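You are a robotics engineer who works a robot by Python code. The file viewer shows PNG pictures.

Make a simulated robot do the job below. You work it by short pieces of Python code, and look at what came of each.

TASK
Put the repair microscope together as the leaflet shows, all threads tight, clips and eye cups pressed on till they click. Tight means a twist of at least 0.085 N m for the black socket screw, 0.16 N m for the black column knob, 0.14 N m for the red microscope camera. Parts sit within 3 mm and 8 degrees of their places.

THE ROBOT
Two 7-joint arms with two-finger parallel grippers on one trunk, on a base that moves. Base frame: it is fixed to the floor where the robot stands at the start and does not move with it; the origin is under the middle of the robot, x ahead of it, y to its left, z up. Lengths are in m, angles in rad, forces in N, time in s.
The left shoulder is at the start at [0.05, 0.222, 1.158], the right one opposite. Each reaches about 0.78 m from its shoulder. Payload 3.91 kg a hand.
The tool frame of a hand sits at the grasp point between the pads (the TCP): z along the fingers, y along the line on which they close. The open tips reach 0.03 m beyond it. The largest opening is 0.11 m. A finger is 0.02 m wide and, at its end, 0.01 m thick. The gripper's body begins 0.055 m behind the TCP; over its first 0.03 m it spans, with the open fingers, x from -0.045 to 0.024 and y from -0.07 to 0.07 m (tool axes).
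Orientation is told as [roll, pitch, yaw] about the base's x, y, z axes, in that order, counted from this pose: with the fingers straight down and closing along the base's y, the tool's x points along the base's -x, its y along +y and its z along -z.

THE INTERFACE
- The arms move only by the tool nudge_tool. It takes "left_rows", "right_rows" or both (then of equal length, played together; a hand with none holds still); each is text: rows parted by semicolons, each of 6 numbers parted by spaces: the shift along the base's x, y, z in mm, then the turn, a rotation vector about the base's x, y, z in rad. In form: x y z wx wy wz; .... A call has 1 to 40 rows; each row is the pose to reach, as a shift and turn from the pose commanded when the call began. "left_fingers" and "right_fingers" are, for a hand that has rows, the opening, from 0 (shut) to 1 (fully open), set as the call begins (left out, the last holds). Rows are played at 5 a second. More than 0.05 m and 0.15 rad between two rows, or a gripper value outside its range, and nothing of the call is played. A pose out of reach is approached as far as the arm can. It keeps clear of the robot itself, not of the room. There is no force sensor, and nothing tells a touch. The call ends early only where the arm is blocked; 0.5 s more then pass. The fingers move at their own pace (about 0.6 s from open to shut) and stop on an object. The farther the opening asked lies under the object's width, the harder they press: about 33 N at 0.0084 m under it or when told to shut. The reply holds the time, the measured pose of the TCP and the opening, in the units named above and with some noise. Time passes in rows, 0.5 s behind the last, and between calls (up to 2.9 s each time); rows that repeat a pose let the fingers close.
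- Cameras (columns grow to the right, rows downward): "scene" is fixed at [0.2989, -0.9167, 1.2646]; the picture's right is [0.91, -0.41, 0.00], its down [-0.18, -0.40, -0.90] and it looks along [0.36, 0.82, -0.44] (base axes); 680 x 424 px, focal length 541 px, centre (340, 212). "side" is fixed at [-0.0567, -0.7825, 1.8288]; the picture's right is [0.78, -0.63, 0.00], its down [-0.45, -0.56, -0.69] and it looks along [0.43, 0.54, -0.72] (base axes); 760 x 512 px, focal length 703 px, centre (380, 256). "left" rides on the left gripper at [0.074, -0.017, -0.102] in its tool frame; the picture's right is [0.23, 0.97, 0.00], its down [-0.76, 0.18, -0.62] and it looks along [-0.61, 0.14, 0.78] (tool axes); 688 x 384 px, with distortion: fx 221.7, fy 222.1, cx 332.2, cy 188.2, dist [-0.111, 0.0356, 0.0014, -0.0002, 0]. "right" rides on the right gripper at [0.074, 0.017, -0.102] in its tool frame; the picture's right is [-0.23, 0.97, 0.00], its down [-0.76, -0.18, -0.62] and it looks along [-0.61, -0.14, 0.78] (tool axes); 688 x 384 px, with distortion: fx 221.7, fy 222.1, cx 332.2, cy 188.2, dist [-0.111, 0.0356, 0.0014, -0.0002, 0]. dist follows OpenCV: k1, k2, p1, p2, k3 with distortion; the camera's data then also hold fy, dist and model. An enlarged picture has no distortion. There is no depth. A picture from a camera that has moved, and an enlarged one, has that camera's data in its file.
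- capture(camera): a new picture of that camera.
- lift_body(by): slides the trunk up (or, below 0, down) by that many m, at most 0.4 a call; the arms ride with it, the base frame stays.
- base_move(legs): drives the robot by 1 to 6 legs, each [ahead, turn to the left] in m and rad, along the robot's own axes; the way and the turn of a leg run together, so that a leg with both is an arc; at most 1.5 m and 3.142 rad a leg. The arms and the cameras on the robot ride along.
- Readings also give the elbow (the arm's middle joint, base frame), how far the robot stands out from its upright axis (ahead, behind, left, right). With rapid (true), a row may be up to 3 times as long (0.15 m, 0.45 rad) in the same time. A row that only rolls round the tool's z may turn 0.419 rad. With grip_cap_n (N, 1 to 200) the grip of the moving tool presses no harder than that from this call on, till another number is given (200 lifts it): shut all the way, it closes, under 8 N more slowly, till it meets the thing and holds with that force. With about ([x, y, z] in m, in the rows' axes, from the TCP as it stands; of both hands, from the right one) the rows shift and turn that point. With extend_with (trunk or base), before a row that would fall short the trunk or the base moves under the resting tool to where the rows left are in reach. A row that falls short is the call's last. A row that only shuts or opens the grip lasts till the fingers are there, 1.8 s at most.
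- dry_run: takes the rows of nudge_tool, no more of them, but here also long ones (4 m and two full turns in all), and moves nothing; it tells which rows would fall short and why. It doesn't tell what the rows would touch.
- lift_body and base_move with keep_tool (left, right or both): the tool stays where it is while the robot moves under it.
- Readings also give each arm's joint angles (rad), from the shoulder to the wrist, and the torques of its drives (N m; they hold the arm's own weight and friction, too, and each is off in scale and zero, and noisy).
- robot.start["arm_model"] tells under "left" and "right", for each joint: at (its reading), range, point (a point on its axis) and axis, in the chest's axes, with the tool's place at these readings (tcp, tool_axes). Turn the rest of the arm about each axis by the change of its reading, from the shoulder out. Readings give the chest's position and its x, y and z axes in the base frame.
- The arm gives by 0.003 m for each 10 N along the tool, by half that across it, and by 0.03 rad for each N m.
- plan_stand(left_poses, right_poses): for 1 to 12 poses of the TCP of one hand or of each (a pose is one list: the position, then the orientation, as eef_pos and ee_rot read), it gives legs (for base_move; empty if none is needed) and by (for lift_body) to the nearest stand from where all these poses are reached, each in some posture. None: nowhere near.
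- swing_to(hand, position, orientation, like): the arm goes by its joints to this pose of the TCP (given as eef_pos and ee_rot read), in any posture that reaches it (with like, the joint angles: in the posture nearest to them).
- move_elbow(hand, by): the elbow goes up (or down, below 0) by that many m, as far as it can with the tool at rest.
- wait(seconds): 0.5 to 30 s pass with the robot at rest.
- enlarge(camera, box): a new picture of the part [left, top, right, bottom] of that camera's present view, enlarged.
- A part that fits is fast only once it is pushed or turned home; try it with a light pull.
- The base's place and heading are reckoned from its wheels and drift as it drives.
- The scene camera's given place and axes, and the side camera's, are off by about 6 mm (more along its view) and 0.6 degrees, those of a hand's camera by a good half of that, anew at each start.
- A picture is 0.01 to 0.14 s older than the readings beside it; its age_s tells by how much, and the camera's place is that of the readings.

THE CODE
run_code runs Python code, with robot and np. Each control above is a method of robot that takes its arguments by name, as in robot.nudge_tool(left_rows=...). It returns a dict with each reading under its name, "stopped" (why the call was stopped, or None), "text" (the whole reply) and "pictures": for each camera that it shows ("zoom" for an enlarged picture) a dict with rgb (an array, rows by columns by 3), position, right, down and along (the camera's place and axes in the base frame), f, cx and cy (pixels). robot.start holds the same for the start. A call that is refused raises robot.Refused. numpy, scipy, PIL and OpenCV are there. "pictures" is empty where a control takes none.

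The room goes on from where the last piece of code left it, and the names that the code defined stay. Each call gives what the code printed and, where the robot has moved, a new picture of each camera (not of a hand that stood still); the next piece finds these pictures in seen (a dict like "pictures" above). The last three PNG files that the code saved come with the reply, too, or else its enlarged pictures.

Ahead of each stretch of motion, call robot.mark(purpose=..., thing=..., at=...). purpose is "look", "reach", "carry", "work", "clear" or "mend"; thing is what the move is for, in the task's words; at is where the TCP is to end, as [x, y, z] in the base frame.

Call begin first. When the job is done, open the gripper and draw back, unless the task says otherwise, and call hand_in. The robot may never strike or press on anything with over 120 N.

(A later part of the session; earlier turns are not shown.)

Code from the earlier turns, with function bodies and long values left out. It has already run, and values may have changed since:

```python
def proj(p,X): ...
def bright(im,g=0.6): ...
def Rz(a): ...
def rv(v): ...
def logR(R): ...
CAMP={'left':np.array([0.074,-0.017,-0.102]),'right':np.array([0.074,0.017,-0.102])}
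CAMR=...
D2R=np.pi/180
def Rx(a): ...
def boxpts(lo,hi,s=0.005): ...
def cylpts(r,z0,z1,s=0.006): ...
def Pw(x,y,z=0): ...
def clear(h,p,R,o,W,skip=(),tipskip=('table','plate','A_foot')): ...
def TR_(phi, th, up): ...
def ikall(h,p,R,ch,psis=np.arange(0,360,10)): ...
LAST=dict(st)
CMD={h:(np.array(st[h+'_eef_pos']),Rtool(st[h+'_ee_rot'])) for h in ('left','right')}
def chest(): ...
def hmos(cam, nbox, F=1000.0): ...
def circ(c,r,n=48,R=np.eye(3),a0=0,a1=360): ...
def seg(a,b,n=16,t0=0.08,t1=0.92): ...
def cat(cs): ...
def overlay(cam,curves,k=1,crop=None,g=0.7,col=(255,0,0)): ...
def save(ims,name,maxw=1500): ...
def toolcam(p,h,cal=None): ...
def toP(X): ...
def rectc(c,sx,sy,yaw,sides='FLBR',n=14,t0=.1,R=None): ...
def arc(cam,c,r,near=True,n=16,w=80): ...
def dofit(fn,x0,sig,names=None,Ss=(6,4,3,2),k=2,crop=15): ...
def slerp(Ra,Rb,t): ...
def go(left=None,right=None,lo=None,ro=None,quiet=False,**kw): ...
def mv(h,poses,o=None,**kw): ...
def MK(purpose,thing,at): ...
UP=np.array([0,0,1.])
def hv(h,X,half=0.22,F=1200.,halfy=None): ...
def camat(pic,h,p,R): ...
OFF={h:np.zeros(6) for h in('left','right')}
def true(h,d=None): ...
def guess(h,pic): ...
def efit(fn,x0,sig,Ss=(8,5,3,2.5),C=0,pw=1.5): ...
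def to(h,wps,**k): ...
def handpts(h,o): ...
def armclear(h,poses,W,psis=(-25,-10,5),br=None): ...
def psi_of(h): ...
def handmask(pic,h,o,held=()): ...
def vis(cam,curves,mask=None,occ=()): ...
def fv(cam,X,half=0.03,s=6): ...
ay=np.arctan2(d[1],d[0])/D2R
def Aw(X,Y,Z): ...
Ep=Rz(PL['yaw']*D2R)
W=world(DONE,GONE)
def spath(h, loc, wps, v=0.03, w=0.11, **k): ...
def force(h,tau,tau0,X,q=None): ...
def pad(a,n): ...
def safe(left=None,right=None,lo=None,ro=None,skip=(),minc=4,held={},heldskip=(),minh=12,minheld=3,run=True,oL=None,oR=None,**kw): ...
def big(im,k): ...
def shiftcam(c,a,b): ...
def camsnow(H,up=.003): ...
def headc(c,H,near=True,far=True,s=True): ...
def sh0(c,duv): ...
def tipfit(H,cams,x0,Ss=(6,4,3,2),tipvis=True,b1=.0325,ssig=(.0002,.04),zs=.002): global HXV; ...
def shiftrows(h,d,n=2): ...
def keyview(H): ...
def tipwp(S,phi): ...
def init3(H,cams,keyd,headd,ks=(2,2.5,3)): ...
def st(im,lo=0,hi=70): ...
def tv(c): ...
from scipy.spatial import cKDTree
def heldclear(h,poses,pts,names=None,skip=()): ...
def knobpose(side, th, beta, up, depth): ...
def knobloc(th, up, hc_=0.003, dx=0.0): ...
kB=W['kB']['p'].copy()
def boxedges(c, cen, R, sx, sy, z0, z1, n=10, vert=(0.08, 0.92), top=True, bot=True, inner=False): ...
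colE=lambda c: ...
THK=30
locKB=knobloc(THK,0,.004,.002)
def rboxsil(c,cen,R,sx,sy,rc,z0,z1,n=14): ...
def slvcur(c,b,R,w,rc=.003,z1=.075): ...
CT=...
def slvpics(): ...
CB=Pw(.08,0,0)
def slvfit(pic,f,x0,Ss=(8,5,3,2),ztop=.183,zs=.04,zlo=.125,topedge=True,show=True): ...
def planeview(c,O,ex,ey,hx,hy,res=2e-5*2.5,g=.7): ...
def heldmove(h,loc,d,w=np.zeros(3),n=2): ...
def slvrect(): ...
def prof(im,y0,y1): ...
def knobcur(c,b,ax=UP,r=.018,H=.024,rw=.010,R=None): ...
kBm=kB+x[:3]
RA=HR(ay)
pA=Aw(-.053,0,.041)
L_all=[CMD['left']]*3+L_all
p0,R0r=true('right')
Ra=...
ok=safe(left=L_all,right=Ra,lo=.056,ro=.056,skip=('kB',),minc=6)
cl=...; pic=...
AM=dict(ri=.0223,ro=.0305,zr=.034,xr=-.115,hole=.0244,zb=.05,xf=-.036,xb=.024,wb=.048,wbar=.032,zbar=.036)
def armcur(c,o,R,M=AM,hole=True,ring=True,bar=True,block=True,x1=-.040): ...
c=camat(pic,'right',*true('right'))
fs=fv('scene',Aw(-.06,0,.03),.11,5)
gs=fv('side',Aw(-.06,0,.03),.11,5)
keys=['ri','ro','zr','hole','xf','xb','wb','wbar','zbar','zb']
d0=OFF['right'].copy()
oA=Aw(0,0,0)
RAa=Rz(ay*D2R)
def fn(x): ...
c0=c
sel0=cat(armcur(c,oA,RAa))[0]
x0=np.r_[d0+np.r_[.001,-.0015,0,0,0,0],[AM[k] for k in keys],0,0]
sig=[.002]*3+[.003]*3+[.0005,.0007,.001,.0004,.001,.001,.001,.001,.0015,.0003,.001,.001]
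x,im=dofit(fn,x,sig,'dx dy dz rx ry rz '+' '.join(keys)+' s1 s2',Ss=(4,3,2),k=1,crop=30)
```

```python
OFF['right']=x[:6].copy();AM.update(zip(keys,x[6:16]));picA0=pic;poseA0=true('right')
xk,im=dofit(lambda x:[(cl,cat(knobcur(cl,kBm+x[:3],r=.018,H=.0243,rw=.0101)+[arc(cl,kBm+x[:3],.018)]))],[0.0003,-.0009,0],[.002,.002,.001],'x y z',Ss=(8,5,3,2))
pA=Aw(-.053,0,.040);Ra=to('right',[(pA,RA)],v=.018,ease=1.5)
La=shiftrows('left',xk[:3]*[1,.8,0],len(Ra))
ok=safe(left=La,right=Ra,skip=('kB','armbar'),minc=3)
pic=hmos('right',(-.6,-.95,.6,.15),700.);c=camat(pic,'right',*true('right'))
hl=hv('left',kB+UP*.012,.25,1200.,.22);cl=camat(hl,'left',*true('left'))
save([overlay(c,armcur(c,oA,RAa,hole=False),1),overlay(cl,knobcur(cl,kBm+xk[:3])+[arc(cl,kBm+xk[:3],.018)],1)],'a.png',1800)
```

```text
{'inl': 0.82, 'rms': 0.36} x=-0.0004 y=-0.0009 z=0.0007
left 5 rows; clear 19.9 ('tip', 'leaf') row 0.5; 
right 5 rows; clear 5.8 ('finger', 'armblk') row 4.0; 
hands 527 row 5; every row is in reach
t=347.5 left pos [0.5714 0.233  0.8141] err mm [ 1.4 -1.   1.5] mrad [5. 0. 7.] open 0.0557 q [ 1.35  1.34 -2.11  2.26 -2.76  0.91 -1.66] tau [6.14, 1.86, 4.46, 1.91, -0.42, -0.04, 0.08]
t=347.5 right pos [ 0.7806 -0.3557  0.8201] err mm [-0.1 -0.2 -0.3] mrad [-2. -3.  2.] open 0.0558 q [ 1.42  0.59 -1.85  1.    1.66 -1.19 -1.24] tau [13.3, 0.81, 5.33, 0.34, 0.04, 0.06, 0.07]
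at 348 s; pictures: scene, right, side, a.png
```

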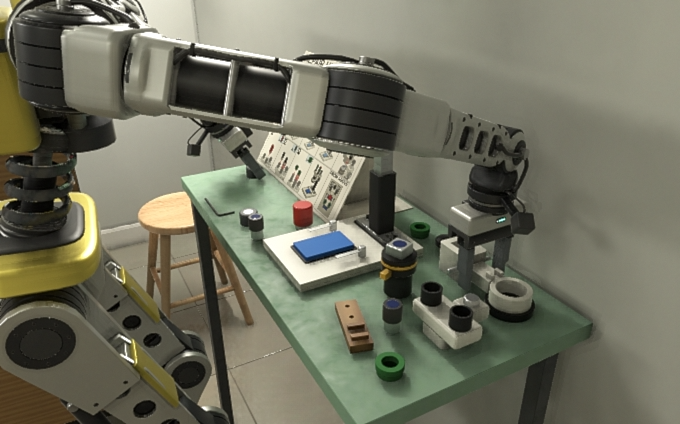

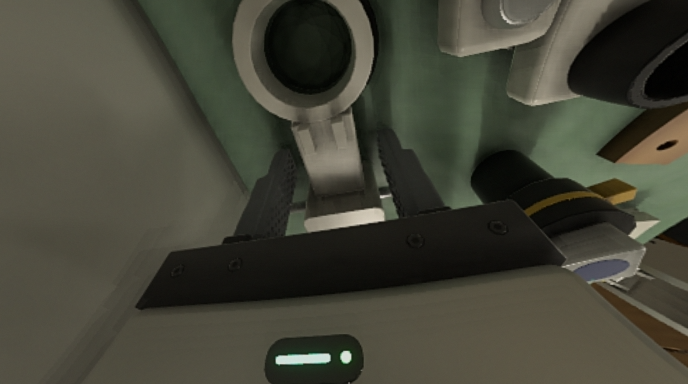

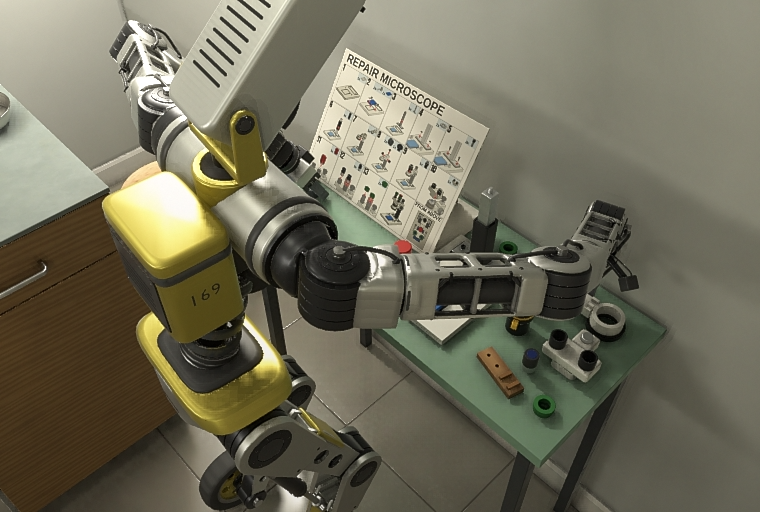

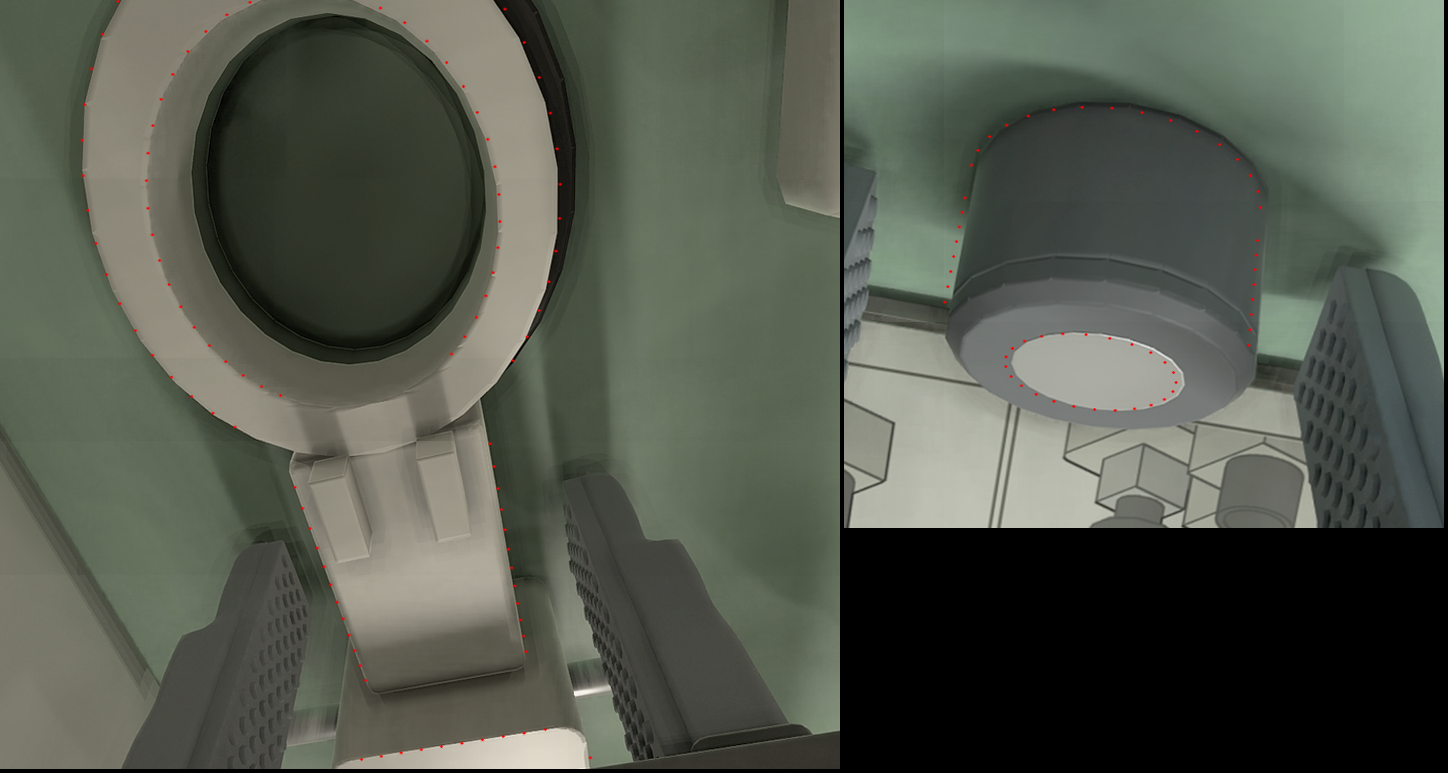

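```python
go(left=[CMD['left']],right=[CMD['right']],lo=0.,ro=0.,grip_cap_n=200)
def armInTool(x0=None,show=True):
    pic=hmos('right',(-.6,-.95,.6,.15),800.);ct=toolcam(pic,'right');m=handmask(pic,'right',.032)
    R0_=RA.T@RAa;o0=RA.T@(oA-pA);P=lambda X,Y,Z:o0+R0_@[X,Y,Z]
    cs=armcur(ct,o0,R0_,hole=False,block=False,x1=-.066)+[seg(P(AM['xf'],-.014,AM['zb']-.0002),P(AM['xf'],.014,AM['zb']-.0002),12,0,1),circ(P(AM['xr'],0,.008),AM['ri'],20,R0_,a0=-80,a1=80)]
    cu=vis(ct,cs);piv=P(-.053,0,.024)
    def fn(x): Q=rv(x[3:6]);return [(ct,((cu[0]-piv)@Q.T+piv+x[:3],cu[1]@Q.T))]
    x,im=dofit(fn,np.zeros(6) if x0 is None else x0,[.001]*3+[.006]*3,'x y z rx ry rz',Ss=(6,4,3,2),k=1,crop=30);Q=rv(x[3:6])
    return x,Q@(o0-piv)+piv+x[:3],Q@R0_,im
xa,oAT,RAT,im=armInTool()
def knobInTool(h,loc,Rk0,x0=None,sig=None):
    p,R=CMD[h];hh=hv(h,p+R@(loc+Rk0[:,2]*.012),.24,1200.,.22);ct=toolcam(hh,h);m=handmask(hh,h,.036)
    cs=knobcur(ct,loc,Rk0[:,2],.018,.0243,.0101,Rk0);d=Rk0.T@(ct['position']-loc);a=np.arctan2(d[1],d[0])/D2R
    cs+=[circ(loc,.018,20,Rk0,a0=a-70,a1=a+70)];cu=cat(cs);piv=loc+Rk0[:,2]*.012
    def fn(x): Q=rv(Rk0@[x[3],x[4],0]);return [(ct,((cu[0]-piv)@Q.T+piv+x[:3],cu[1]@Q.T))]
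    x,im=dofit(fn,np.zeros(5) if x0 is None else x0,sig or [.0015]*3+[.01]*2,'x y z ra rb',Ss=(8,5,3,2),k=1,crop=60);Q=rv(Rk0@[x[3],x[4],0])
    return x,Q@(loc-piv)+piv+x[:3],Q@Rk0,im
RkB0=TR_(180,THK,0).T
xb,bKB,RKBt,im2=knobInTool('left',locKB,RkB0);save(im+im2,'a.png',1800);print(oAT,bKB)
```

```text
t=348.6 left pos [0.5726 0.2336 0.8135] err mm [ 2.6 -0.4  0.9] mrad [-2.  3.  0.] open 0.0348 q [ 1.35  1.35 -2.11  2.25 -2.75  0.89 -1.67] tau [6.1, 2.15, 4.43, 1.9, -0.4, -0.05, 0.13]
t=348.6 right pos [ 0.7808 -0.3557  0.8203] err mm [ 0.1 -0.2 -0.1] mrad [-2. -2.  2.] open 0.0314 q [ 1.42  0.59 -1.85  0.99  1.66 -1.19 -1.24] tau [13.73, 1.37, 5.23, 0.54, 0.06, 0.09, 0.14]
{'inl': 0.7, 'rms': 0.41} x=-0.0001 y=-0.0000 z=0.0005 rx=-0.0036 ry=-0.0015 rz=0.0011
{'inl': 0.68, 'rms': 0.38} x=-0.0000 y=0.0002 z=-0.0018 ra=0.0020 rb=-0.0003
[-0.0531  0.      0.0405] [0.0102 0.0003 0.0327]
at 349 s; pictures: scene, right, left, side, a.png
```

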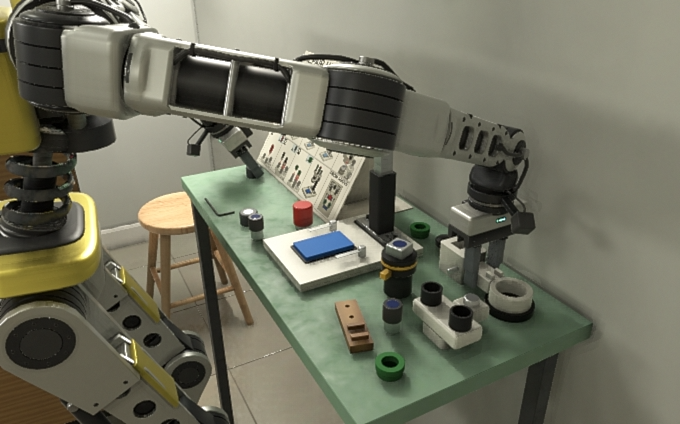

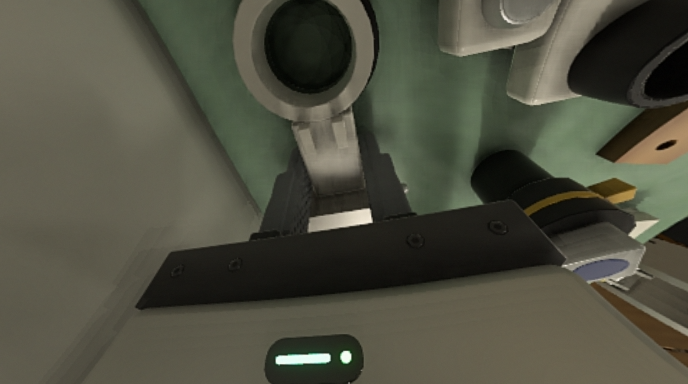

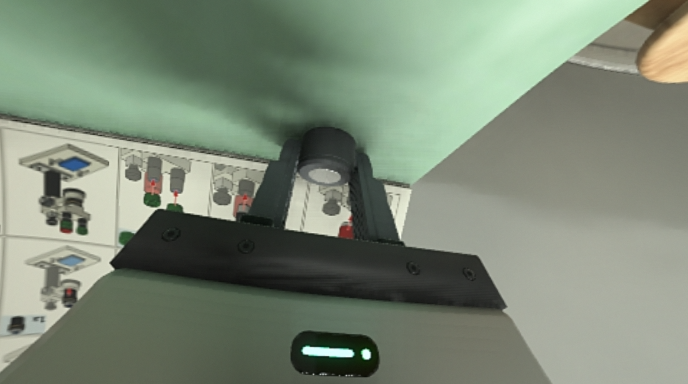

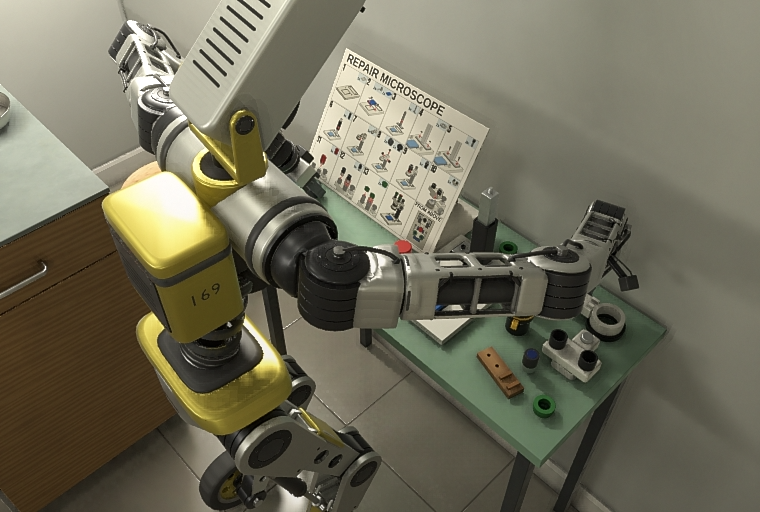

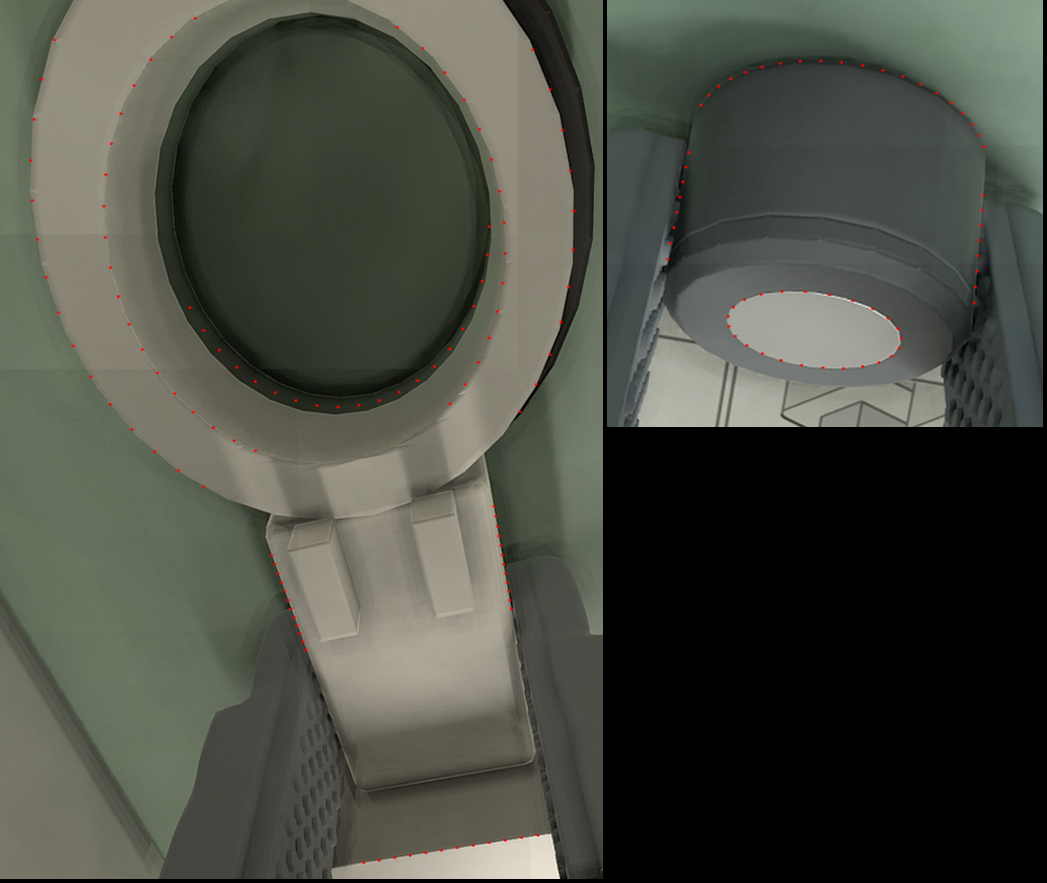

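```python
for k in ('armblk','armbar','armring','armpins','kB'): W.pop(k)
def armpts():
    X=boxpts([-.036,-.024,0],[.024,.024,.05],.006);X=X[np.abs(X[:,:2]).max(1)>.0125]
    return np.vstack([X,boxpts([-.087,-.016,.012],[-.036,.016,.04],.007),cylpts(.035,0,.009)+[-.115,0,0],cylpts(.03,.01,.034)+[-.115,0,0],boxpts([-.029,-.043,.022],[-.021,.043,.03])])
apt=armpts()@RAT.T+oAT;kpt=cylpts(.018,0,.0243,.005)@RKBt.T+bKB
RAp=Ep@RAT.T
wps=[(oA+UP*.065,RA),(np.array([.762,-.262,.965]),slerp(RA,RAp,.42)),(Pw(.088,-.03,.222),slerp(RA,RAp,.85)),(Pw(.08,0,.219),RAp),(Pw(.08,0,.194),RAp)]
Ra=spath('right',oAT,wps,v=.03,w=.115,ease=2.5);print(len(Ra),heldclear('right',Ra,apt))
ch=chest()
for beta in (45,55,65):
  R,M=knobpose(1,THK,beta,0,0)
  for S in ((.045,.12,.18),(.04,.11,.165),(.03,.11,.18)):
    p=Pw(*S)-R@bKB;n=[((Pw(.08,0,z)-p)@R-CAMP['left'])@CAMR['left'] for z in(.14,.186,.23)]
    print(beta,S,'cam',toP(p+R@CAMP['left']),[np.round(a[:2]/a[2],2) for a in n],clear('left',p,R,.035,W),[np.round(a[3][3:],1).tolist() for a in ikall('left',p,R,ch,[-20,0,20]) if a[3][5]>0 and a[3][0]>-.3])
print(psi_of('left'))
```

```text
20 [(4.7, 'table'), (20.3, 'cknob'), (25.2, 'head2'), (31.1, 'head2'), (46.0, 'head2'), (52.1, 'wall'), (57.7, 'wall'), (59.1, 'wall'), (61.0, 'wall'), (60.3, 'A_column'), (50.2, 'A_column'), (39.4, 'A_column'), (29.8, 'A_column'), (25.2, 'A_column'), (21.1, 'A_stud'), (21.6, 'A_stud'), (21.3, 'A_stud'), (20.9, 'A_stud'), (13.9, 'A_stud'), (9.5, 'A_column')]
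45 (0.045, 0.12, 0.18) cam [-0.0295  0.2048  0.2789] [array([ 0.04, -0.52]), array([-0.08, -0.68]), array([-0.23, -0.91])] (np.float64(53.0), 'tip', 'leaf') [[2.1, -1.9, 0.5, -1.1], [2.1, -2.0, 0.2, -0.7], [2.1, 2.2, 0.1, 1.5]]
45 (0.04, 0.11, 0.165) cam [-0.0345  0.1948  0.2639] [array([-0.02, -0.52]), array([-0.15, -0.71]), array([-0.33, -0.95])] (np.float64(49.7), 'tip', 'leaf') [[2.1, -1.9, 0.5, -1.0], [2.1, -2.2, 0.2, -0.6], [2.1, 2.3, 0.2, 1.4]]
45 (0.03, 0.11, 0.18) cam [-0.0445  0.1948  0.2789] [array([-0.02, -0.46]), array([-0.14, -0.62]), array([-0.3 , -0.82])] (np.float64(65.9), 'tip', 'leaf') [[2.2, -2.0, 0.5, -0.9], [2.2, -2.3, 0.2, -0.5], [2.2, 2.5, 0.2, 1.2]]
55 (0.045, 0.12, 0.18) cam [-0.0112  0.2048  0.2903] [array([ 0.  , -0.53]), array([-0.09, -0.71]), array([-0.22, -0.98])] (np.float64(49.3), 'tip', 'leaf') [[2.1, -1.7, 0.6, -1.0], [2.1, -1.6, 0.3, -0.9]]
55 (0.04, 0.11, 0.165) cam [-0.0162  0.1948  0.2753] [array([-0.05, -0.54]), array([-0.16, -0.75]), array([-0.31, -1.05])] (np.float64(46.0), 'tip', 'leaf') [[2.1, -1.8, 0.6, -1.0], [2.1, -1.7, 0.3, -0.8], [2.1, 2.3, 0.0, 1.6]]
55 (0.03, 0.11, 0.18) cam [-0.0262  0.1948  0.2903] [array([-0.06, -0.48]), array([-0.16, -0.66]), array([-0.3, -0.9])] (np.float64(62.2), 'tip', 'leaf') [[2.1, -1.8, 0.6, -0.9], [2.1, -1.8, 0.3, -0.7], [2.1, 2.9, 0.1, 1.1]]
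65 (0.045, 0.12, 0.18) cam [0.0088 0.2048 0.2984] [array([-0.03, -0.54]), array([-0.1 , -0.75]), array([-0.19, -1.05])] (np.float64(46.4), 'tip', 'leaf') [[2.0, -1.6, 0.7, -0.9], [2.0, -1.3, 0.4, -1.0], [2.0, -0.4, 0.1, -1.8]]
65 (0.04, 0.11, 0.165) cam [0.0038 0.1948 0.2834] [array([-0.08, -0.57]), array([-0.16, -0.8 ]), array([-0.28, -1.14])] (np.float64(43.1), 'tip', 'leaf') [[2.0, -1.6, 0.7, -0.9], [2.0, -1.4, 0.4, -0.9], [2.0, -0.5, 0.1, -1.7]]
65 (0.03, 0.11, 0.18) cam [-0.0062  0.1948  0.2984] [array([-0.1, -0.5]), array([-0.18, -0.7 ]), array([-0.29, -0.99])] (np.float64(59.3), 'tip', 'leaf') [[2.1, -1.7, 0.7, -0.9], [2.1, -1.5, 0.4, -0.8], [2.1, -0.7, 0.1, -1.4]]
7
at 349 s; pictures: none, as the robot has not moved
```

```python
RLw,M=knobpose(1,THK,55,0,0);SLw=Pw(.02,.11,.197)
p0,R0L=true('left');S0L=p0+R0L@bKB
La=spath('left',bKB,[(S0L+[-.004,0,.04],R0L),(np.array([.60,.10,.93]),slerp(R0L,RLw,.55)),(SLw,RLw)],v=.028,w=.115,ease=2.5)
print(len(La),heldclear('left',La,kpt));armclear('left',La[::3],W,psis=(-15,5))
print([[np.round(a[3][3:],1).tolist() for a in ikall('left',p,R,ch,[0]) if a[3][5]>0 and a[3][0]>-.3] for p,R in La[::2]])
n=max(len(La),len(Ra));XL=np.vstack(list(handpts('left',.035).values())+[kpt])
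print([round(cKDTree(XL@a[1].T+a[0]).query(apt@b[1].T+b[0])[0].min()*1000) for a,b in zip(pad(La,n),pad(Ra,n))])
MK('carry','microscope arm, onto the column; left focus knob',Ra[-1][0])
ok=safe(left=La,right=Ra,held={'left':kpt,'right':apt},heldskip=('table',),minheld=6,minh=30,minc=10)
```

```text
20 [(6.9, 'table'), (23.1, 'table'), (37.6, 'leaf'), (42.2, 'leaf'), (46.5, 'leaf'), (50.9, 'leaf'), (55.3, 'leaf'), (59.8, 'leaf'), (64.3, 'leaf'), (68.9, 'leaf'), (72.9, 'leaf'), (76.1, 'leaf'), (78.2, 'leaf'), (79.8, 'leaf'), (81.4, 'leaf'), (83.1, 'leaf'), (84.8, 'leaf'), (86.4, 'leaf'), (87.3, 'leaf'), (87.6, 'leaf')]
arm {-15: ((148, 'leaf', 6), (0.15, 4, 1)), 5: ((148, 'leaf', 6), (0.12, 5, 0))}
[[[2.3, -2.7, 0.9, -1.8]], [[2.4, -2.6, 1.0, -1.9]], [[2.4, -2.3, 1.0, -1.8]], [[2.3, -2.0, 0.9, -1.8]], [[2.3, -1.8, 0.9, -1.7]], [[2.3, -1.6, 0.8, -1.7]], [[2.2, -1.5, 0.7, -1.5]], [[2.2, -1.5, 0.6, -1.3]], [[2.2, -1.6, 0.4, -1.1]], [[2.2, -1.8, 0.3, -0.7]]]
[497, 497, 494, 480, 464, 447, 426, 405, 384, 361, 336, 307, 274, 239, 204, 169, 131, 94, 77, 71]
left 20 rows; clear 22.2 ('tip', 'leaf') row 0.5; held (15.5, 'leaf', 0.5); 
right 20 rows; clear 27.0 ('body', 'wall') row 0.5; held (9.5, 'A_column', 20.0); 
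hands 88 row 20; every row is in reach
t=353.1 left pos [ 0.6303 -0.024   0.9996] err mm [1.6 0.1 0.8] mrad [-4.  5.  1.] open 0.0348 q [ 1.44  1.01 -1.73  2.18 -1.86  0.24 -0.59] tau [9.93, 0.55, 6.18, 1.12, -0.01, -1.42, 0.07]
t=353.1 right pos [ 0.6507 -0.1676  1.0323] err mm [-0.9  0.1 -0.6] mrad [3. 3. 3.] open 0.0314 q [ 1.93  0.52 -1.81  1.74  1.87 -1.47  1.09] tau [11.97, 0.79, 7.13, -0.98, 0.11, -0.03, 0.04]
at 353 s; pictures: scene, right, left, side
```

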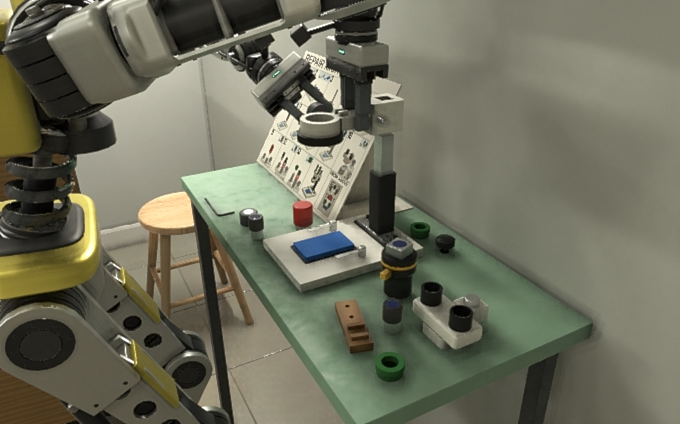

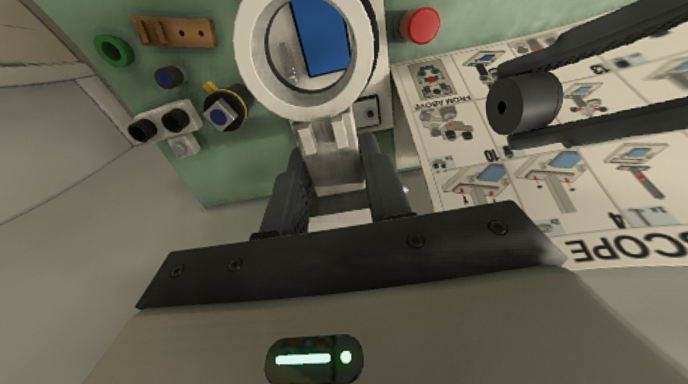

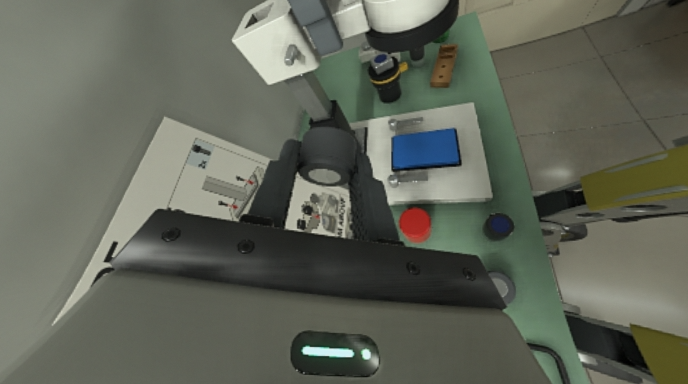

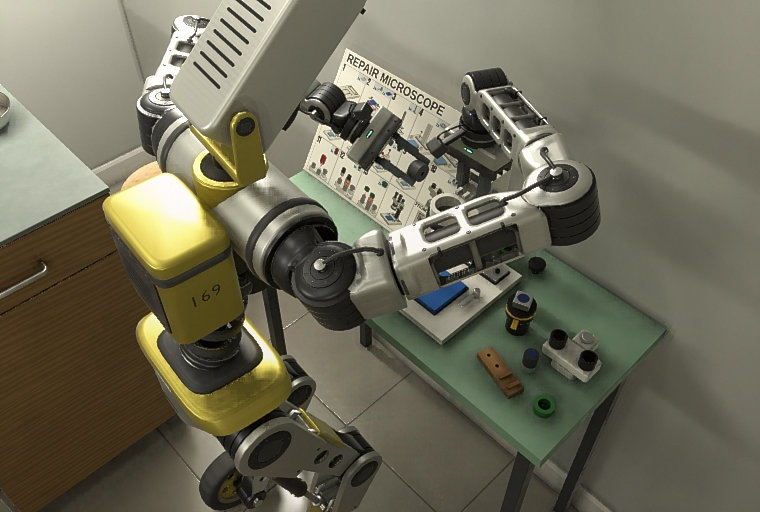

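```python
def armpics():
    hl=hv('left',Pw(.075,0,.19),.27,1100.,.27);return hl,fv('scene',Pw(.06,0,.195),.07)
hl,f=armpics();OFF['left']=guess('left',hl);cl=camat(hl,'left',*true('left'))
p_,R_=true('right');o_,Ra_=p_+R_@oAT,R_@RAT
def blkcur(c,o,R,rc=.005,z0=.002,z1=.048,bot=True):
    cen=o+R@[(AM['xf']+AM['xb'])/2,0,0];sx=AM['xb']-AM['xf']
    return rboxsil(c,cen,R,sx,AM['wb'],rc,z0,z1,10)+[rectc(o+R@[0,0,AM['zb']],AM['hole'],AM['hole'],0,'FLBR',6,.1,R),rectc(cen+R[:,2]*AM['zb'],sx,AM['wb'],0,'FLBR',8,.15,R)]+boxedges(c,cen,R,sx,AM['wb'],0,.05,8,None,False,True)
colsil=lambda c,z0=.122,z1=.178:rboxsil(c,CB,Ep,.0233,.0233,.0008,z0,z1,12)
hk=hv('right',true('left')[0]+true('left')[1]@bKB,.2,1200.)
save([overlay(c,blkcur(c,o_,Ra_)+colsil(c),k) for c,k in((cl,1.5),(f,1.5))]+[big(bright(hk['rgb'],.5),1.5)],'a.png',1800)
```

```text
at 353 s; pictures: a.png
```

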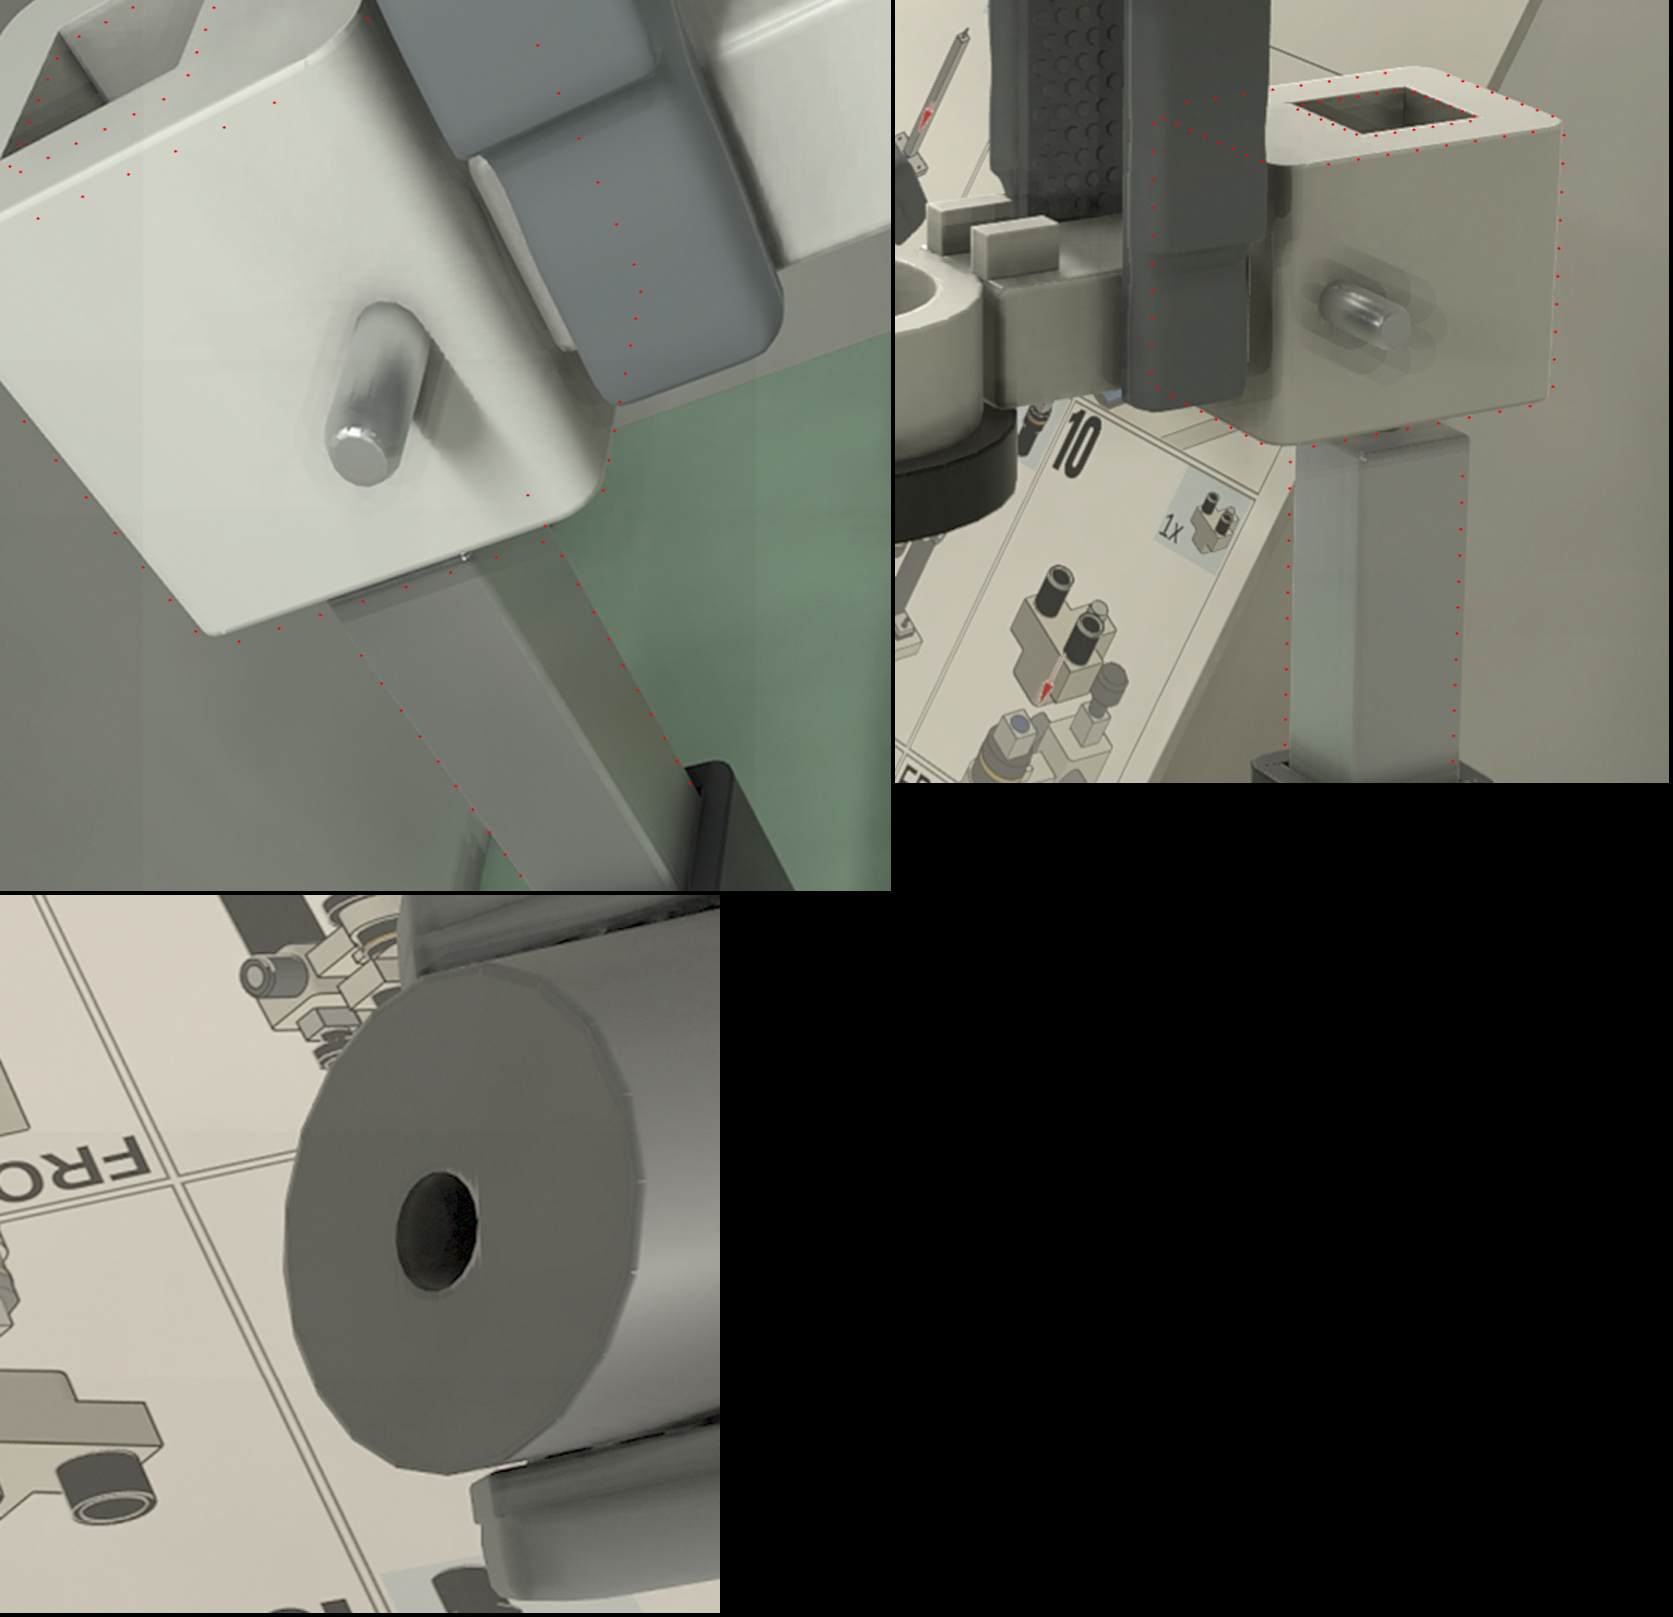

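```python
def armfit(hl,f,x0,Ss=(10,7,5,3,2),ztop=.176,lefttop=True):
    cl=camat(hl,'left',*true('left'));p_,R_=true('right');o0,Ra0=p_+R_@oAT,R_@RAT
    def fn(x):
        o=o0+x[:3];R=rv(x[3:6])@Ra0;P=lambda X,Y,Z:o+R@[X,Y,Z];c1=shiftcam(cl,*x[6:8]);c1['position']=c1['position']+x[8]*cl['along'];c2=shiftcam(f,*x[9:11]);rc,re,yp=x[11:14]
        xf,xb,w,zb,hh=AM['xf'],AM['xb'],AM['wb']/2,AM['zb'],AM['hole']/2;cen=P((xf+xb)/2,0,0)
        s1=rboxsil(c1,cen,R,xb-xf,2*w,rc,.002,.03,10);s2=rboxsil(c2,cen,R,xb-xf,2*w,rc,.002,.048,12)
        far=lambda ss:max(ss,key=lambda s_:(s_[0][0]-o)@R[:,0])
        Rp=R@Rx(np.pi/2)
        o1=[far(s1),seg(P(-.028,w-re,re),P(.017,w-re,re),14,0,1),seg(P(xf+re,.016,re),P(xf+re,.0,re),5,0,1),circ(P(-.025,yp,.026),.003,12,Rp)]+colsil(c1,.124,ztop)
        if lefttop: o1+=[seg(P(-hh,hh,zb),P(hh,hh,zb),8),seg(P(hh,hh,zb),P(hh,-hh,zb),8)]
        o2=[far(s2),seg(P(-.028,-w+re,re),P(.017,-w+re,re),14,0,1),seg(P(xf+re,-.016,re),P(xf+re,.0,re),5,0,1),rectc(P(0,0,zb),2*hh,2*hh,0,'FLBR',7,.1,R),seg(P(xb-re,-.016,zb-re),P(xb-re,.016,zb-re),8,0,1),seg(P(-.005,w-re,zb-re),P(.017,w-re,zb-re),6,0,1)]+colsil(c2,.124,ztop)
        return [(c1,cat(o1)),(c2,cat(o2))]
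    x,i=efit(fn,x0,[.002]*3+[.005]*3+[.0015]*3+[.0015]*2+[.001,.0002,.0005],Ss);o=o0+x[:3];R=rv(x[3:6])@Ra0
    print(i,'hole-top mm',np.round((Ep.T@(o-CB)-[0,0,.1863])*1000,2),'rot mrad',np.round(logR(Ep.T@R)*1000,1),'rest',np.round(x[6:]*1000,2))
    return x,[overlay(c,[cur],1.5) for c,cur in fn(x)]
xA,ims=armfit(hl,f,np.r_[-.0005,0,.0008,0,0,0,0,0,0,-.0009,-.0004,.005,.0002,.043]);xA,ims=armfit(hl,f,xA,Ss=(3,2));save(ims,'a.png',1800)
```

```text
{'inl': 0.84, 'rms': 0.41} hole-top mm [-1.26  1.29  8.95] rot mrad [ 4.   3.5 -4.3] rest [ 0.25  1.24 -0.29 -0.91 -0.75  5.26  0.07 43.64]
{'inl': 0.87, 'rms': 0.38} hole-top mm [-1.37  1.44  8.97] rot mrad [ 5.2  5.4 -5.1] rest [ 0.3   1.47 -0.55 -0.96 -0.79  5.12  0.04 43.97]
at 353 s; pictures: a.png
```

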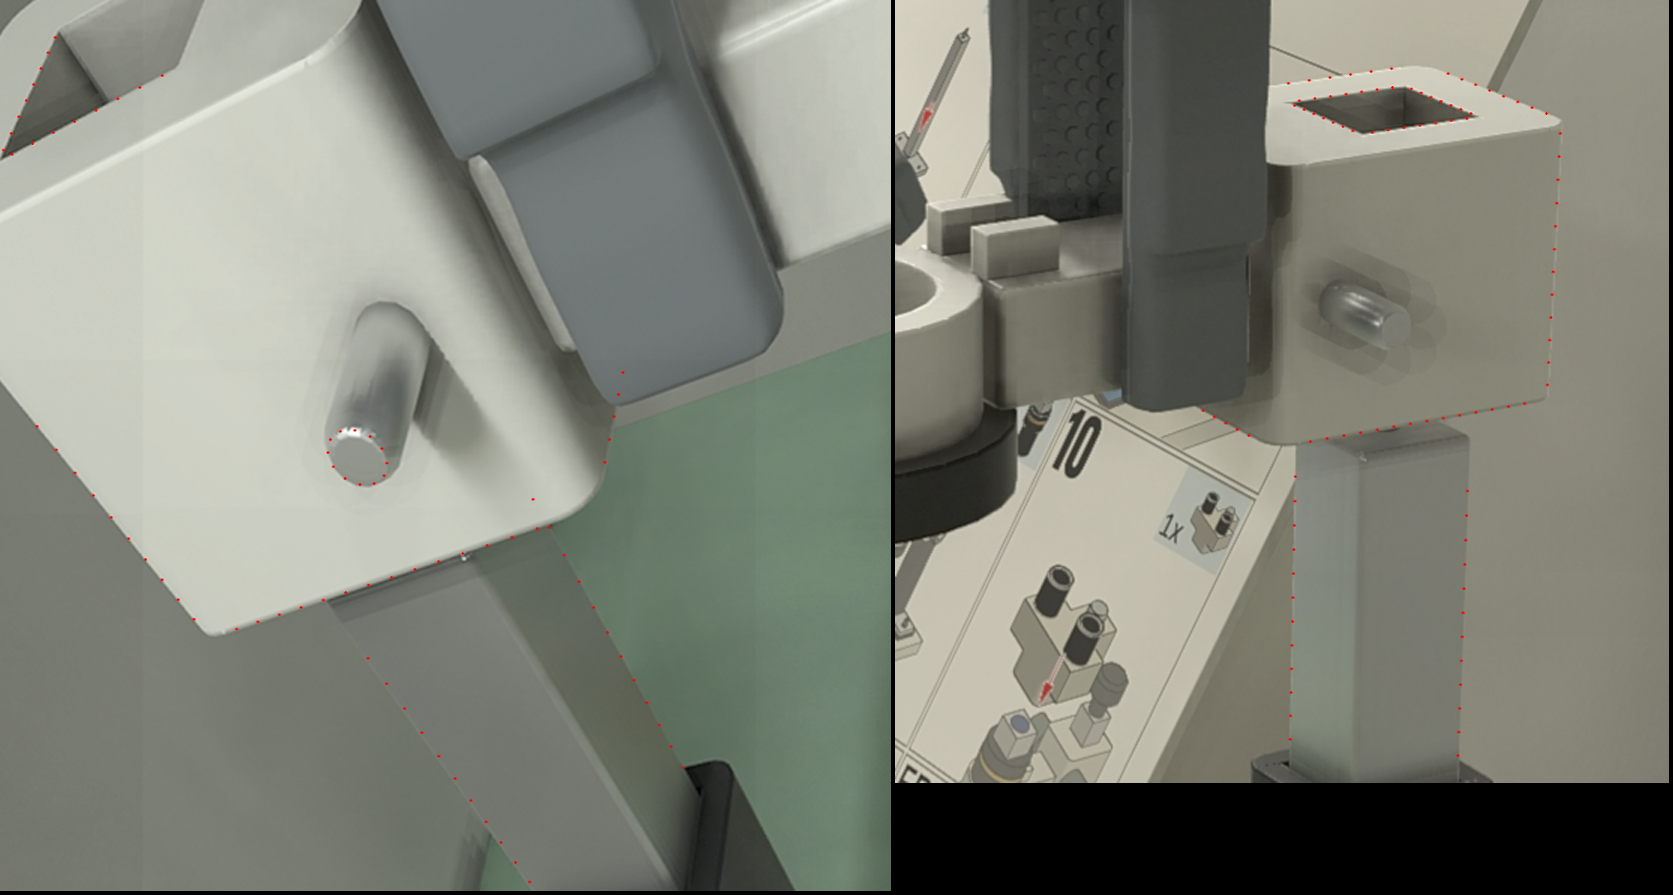

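```python
mv('right',heldmove('right',oAT,Ep@[.0012,-.0012,-.0073],Ep@[-.004,-.004,.004],2))
hl,f=armpics();xA2,ims=armfit(hl,f,xA,Ss=(6,4,3,2),ztop=.174);xA2,ims=armfit(hl,f,xA2,Ss=(3,2),ztop=.174);save(ims,'a.png',1800);tau0=np.array(LAST['right_joint torques'])
```

```text
t=353.8 right pos [ 0.6542 -0.1681  1.0247] err mm [ 1.4  0.7 -0.7] mrad [ 3.  2. -0.] open 0.0314 q [ 1.92  0.52 -1.82  1.75  1.85 -1.46  1.09] tau [12.26, 0.64, 7.22, -0.85, 0.06, 0.09, 0.08]
{'inl': 0.88, 'rms': 0.34} hole-top mm [0.43 0.4  1.33] rot mrad [ 1.2  1.5 -1.6] rest [ 0.01  1.77 -0.81 -0.97 -0.95  5.12  0.01 44.22]
{'inl': 0.87, 'rms': 0.32} hole-top mm [0.43 0.43 1.37] rot mrad [ 1.2  1.6 -1.2] rest [ 0.01  1.83 -0.9  -0.98 -1.    5.08  0.01 44.3 ]
at 354 s; pictures: scene, right, side, a.png
```

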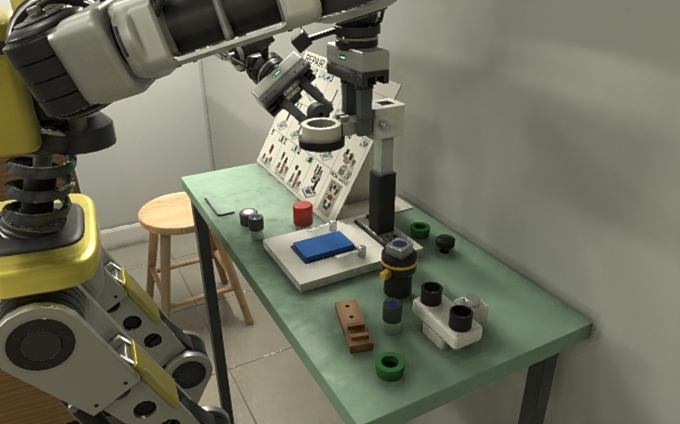

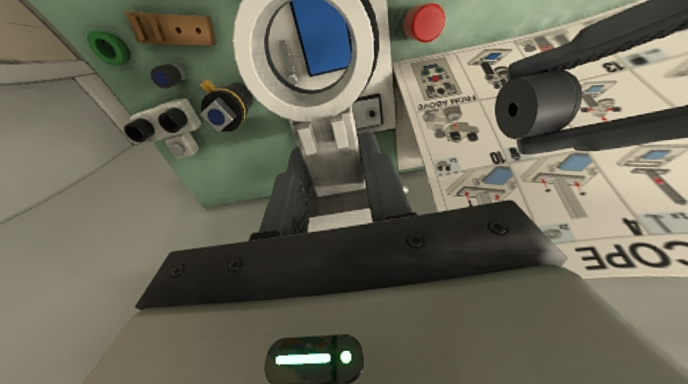

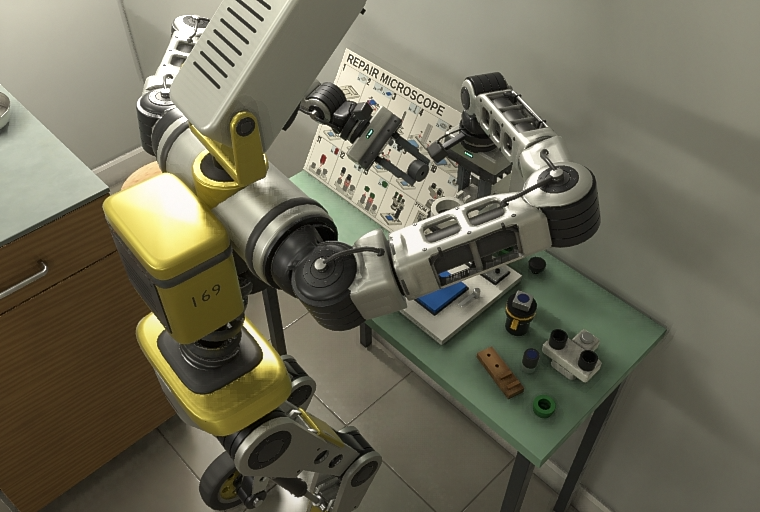

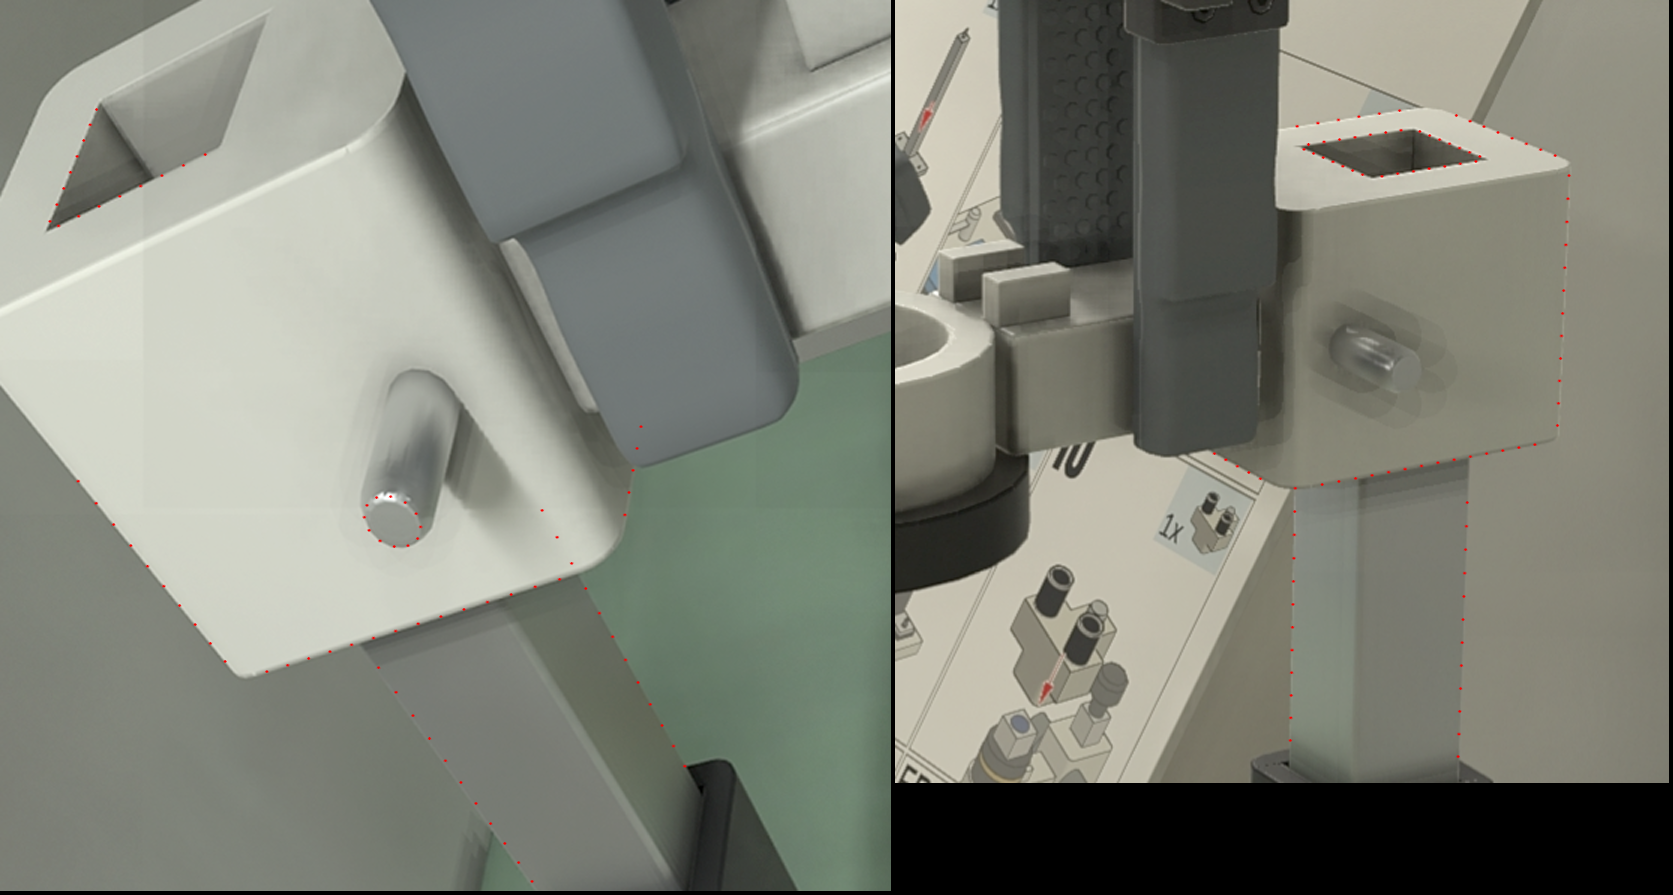

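```python
mv('right',heldmove('right',oAT,Ep@[-.00015,-.00035,-.0008],n=1)+heldmove('right',oAT,Ep@[-.00015,-.00035,-.0045],n=1))
print(force('right',LAST['right_joint torques'],tau0,CT)[0])
hl,f=armpics();xA3,ims=armfit(hl,f,xA2,Ss=(6,4,3,2),ztop=.168);save(ims,'a.png',1800)
```

```text
t=354.7 right pos [ 0.6538 -0.1684  1.0215] err mm [1.1 0.8 0.6] mrad [ 6.  0. -0.] open 0.0314 q [ 1.91  0.52 -1.82  1.75  1.84 -1.45  1.09] tau [11.7, 0.17, 6.86, -0.84, -0.02, -0.09, 0.11]
[-0.1604  0.5266  1.0439]
{'inl': 0.88, 'rms': 0.35} hole-top mm [ 0.37 -0.18 -2.64] rot mrad [ 2.7  1.5 -0.8] rest [ 0.08  1.91 -0.98 -0.94 -0.81  5.06 -0.   44.32]
at 355 s; pictures: scene, right, side, a.png
```

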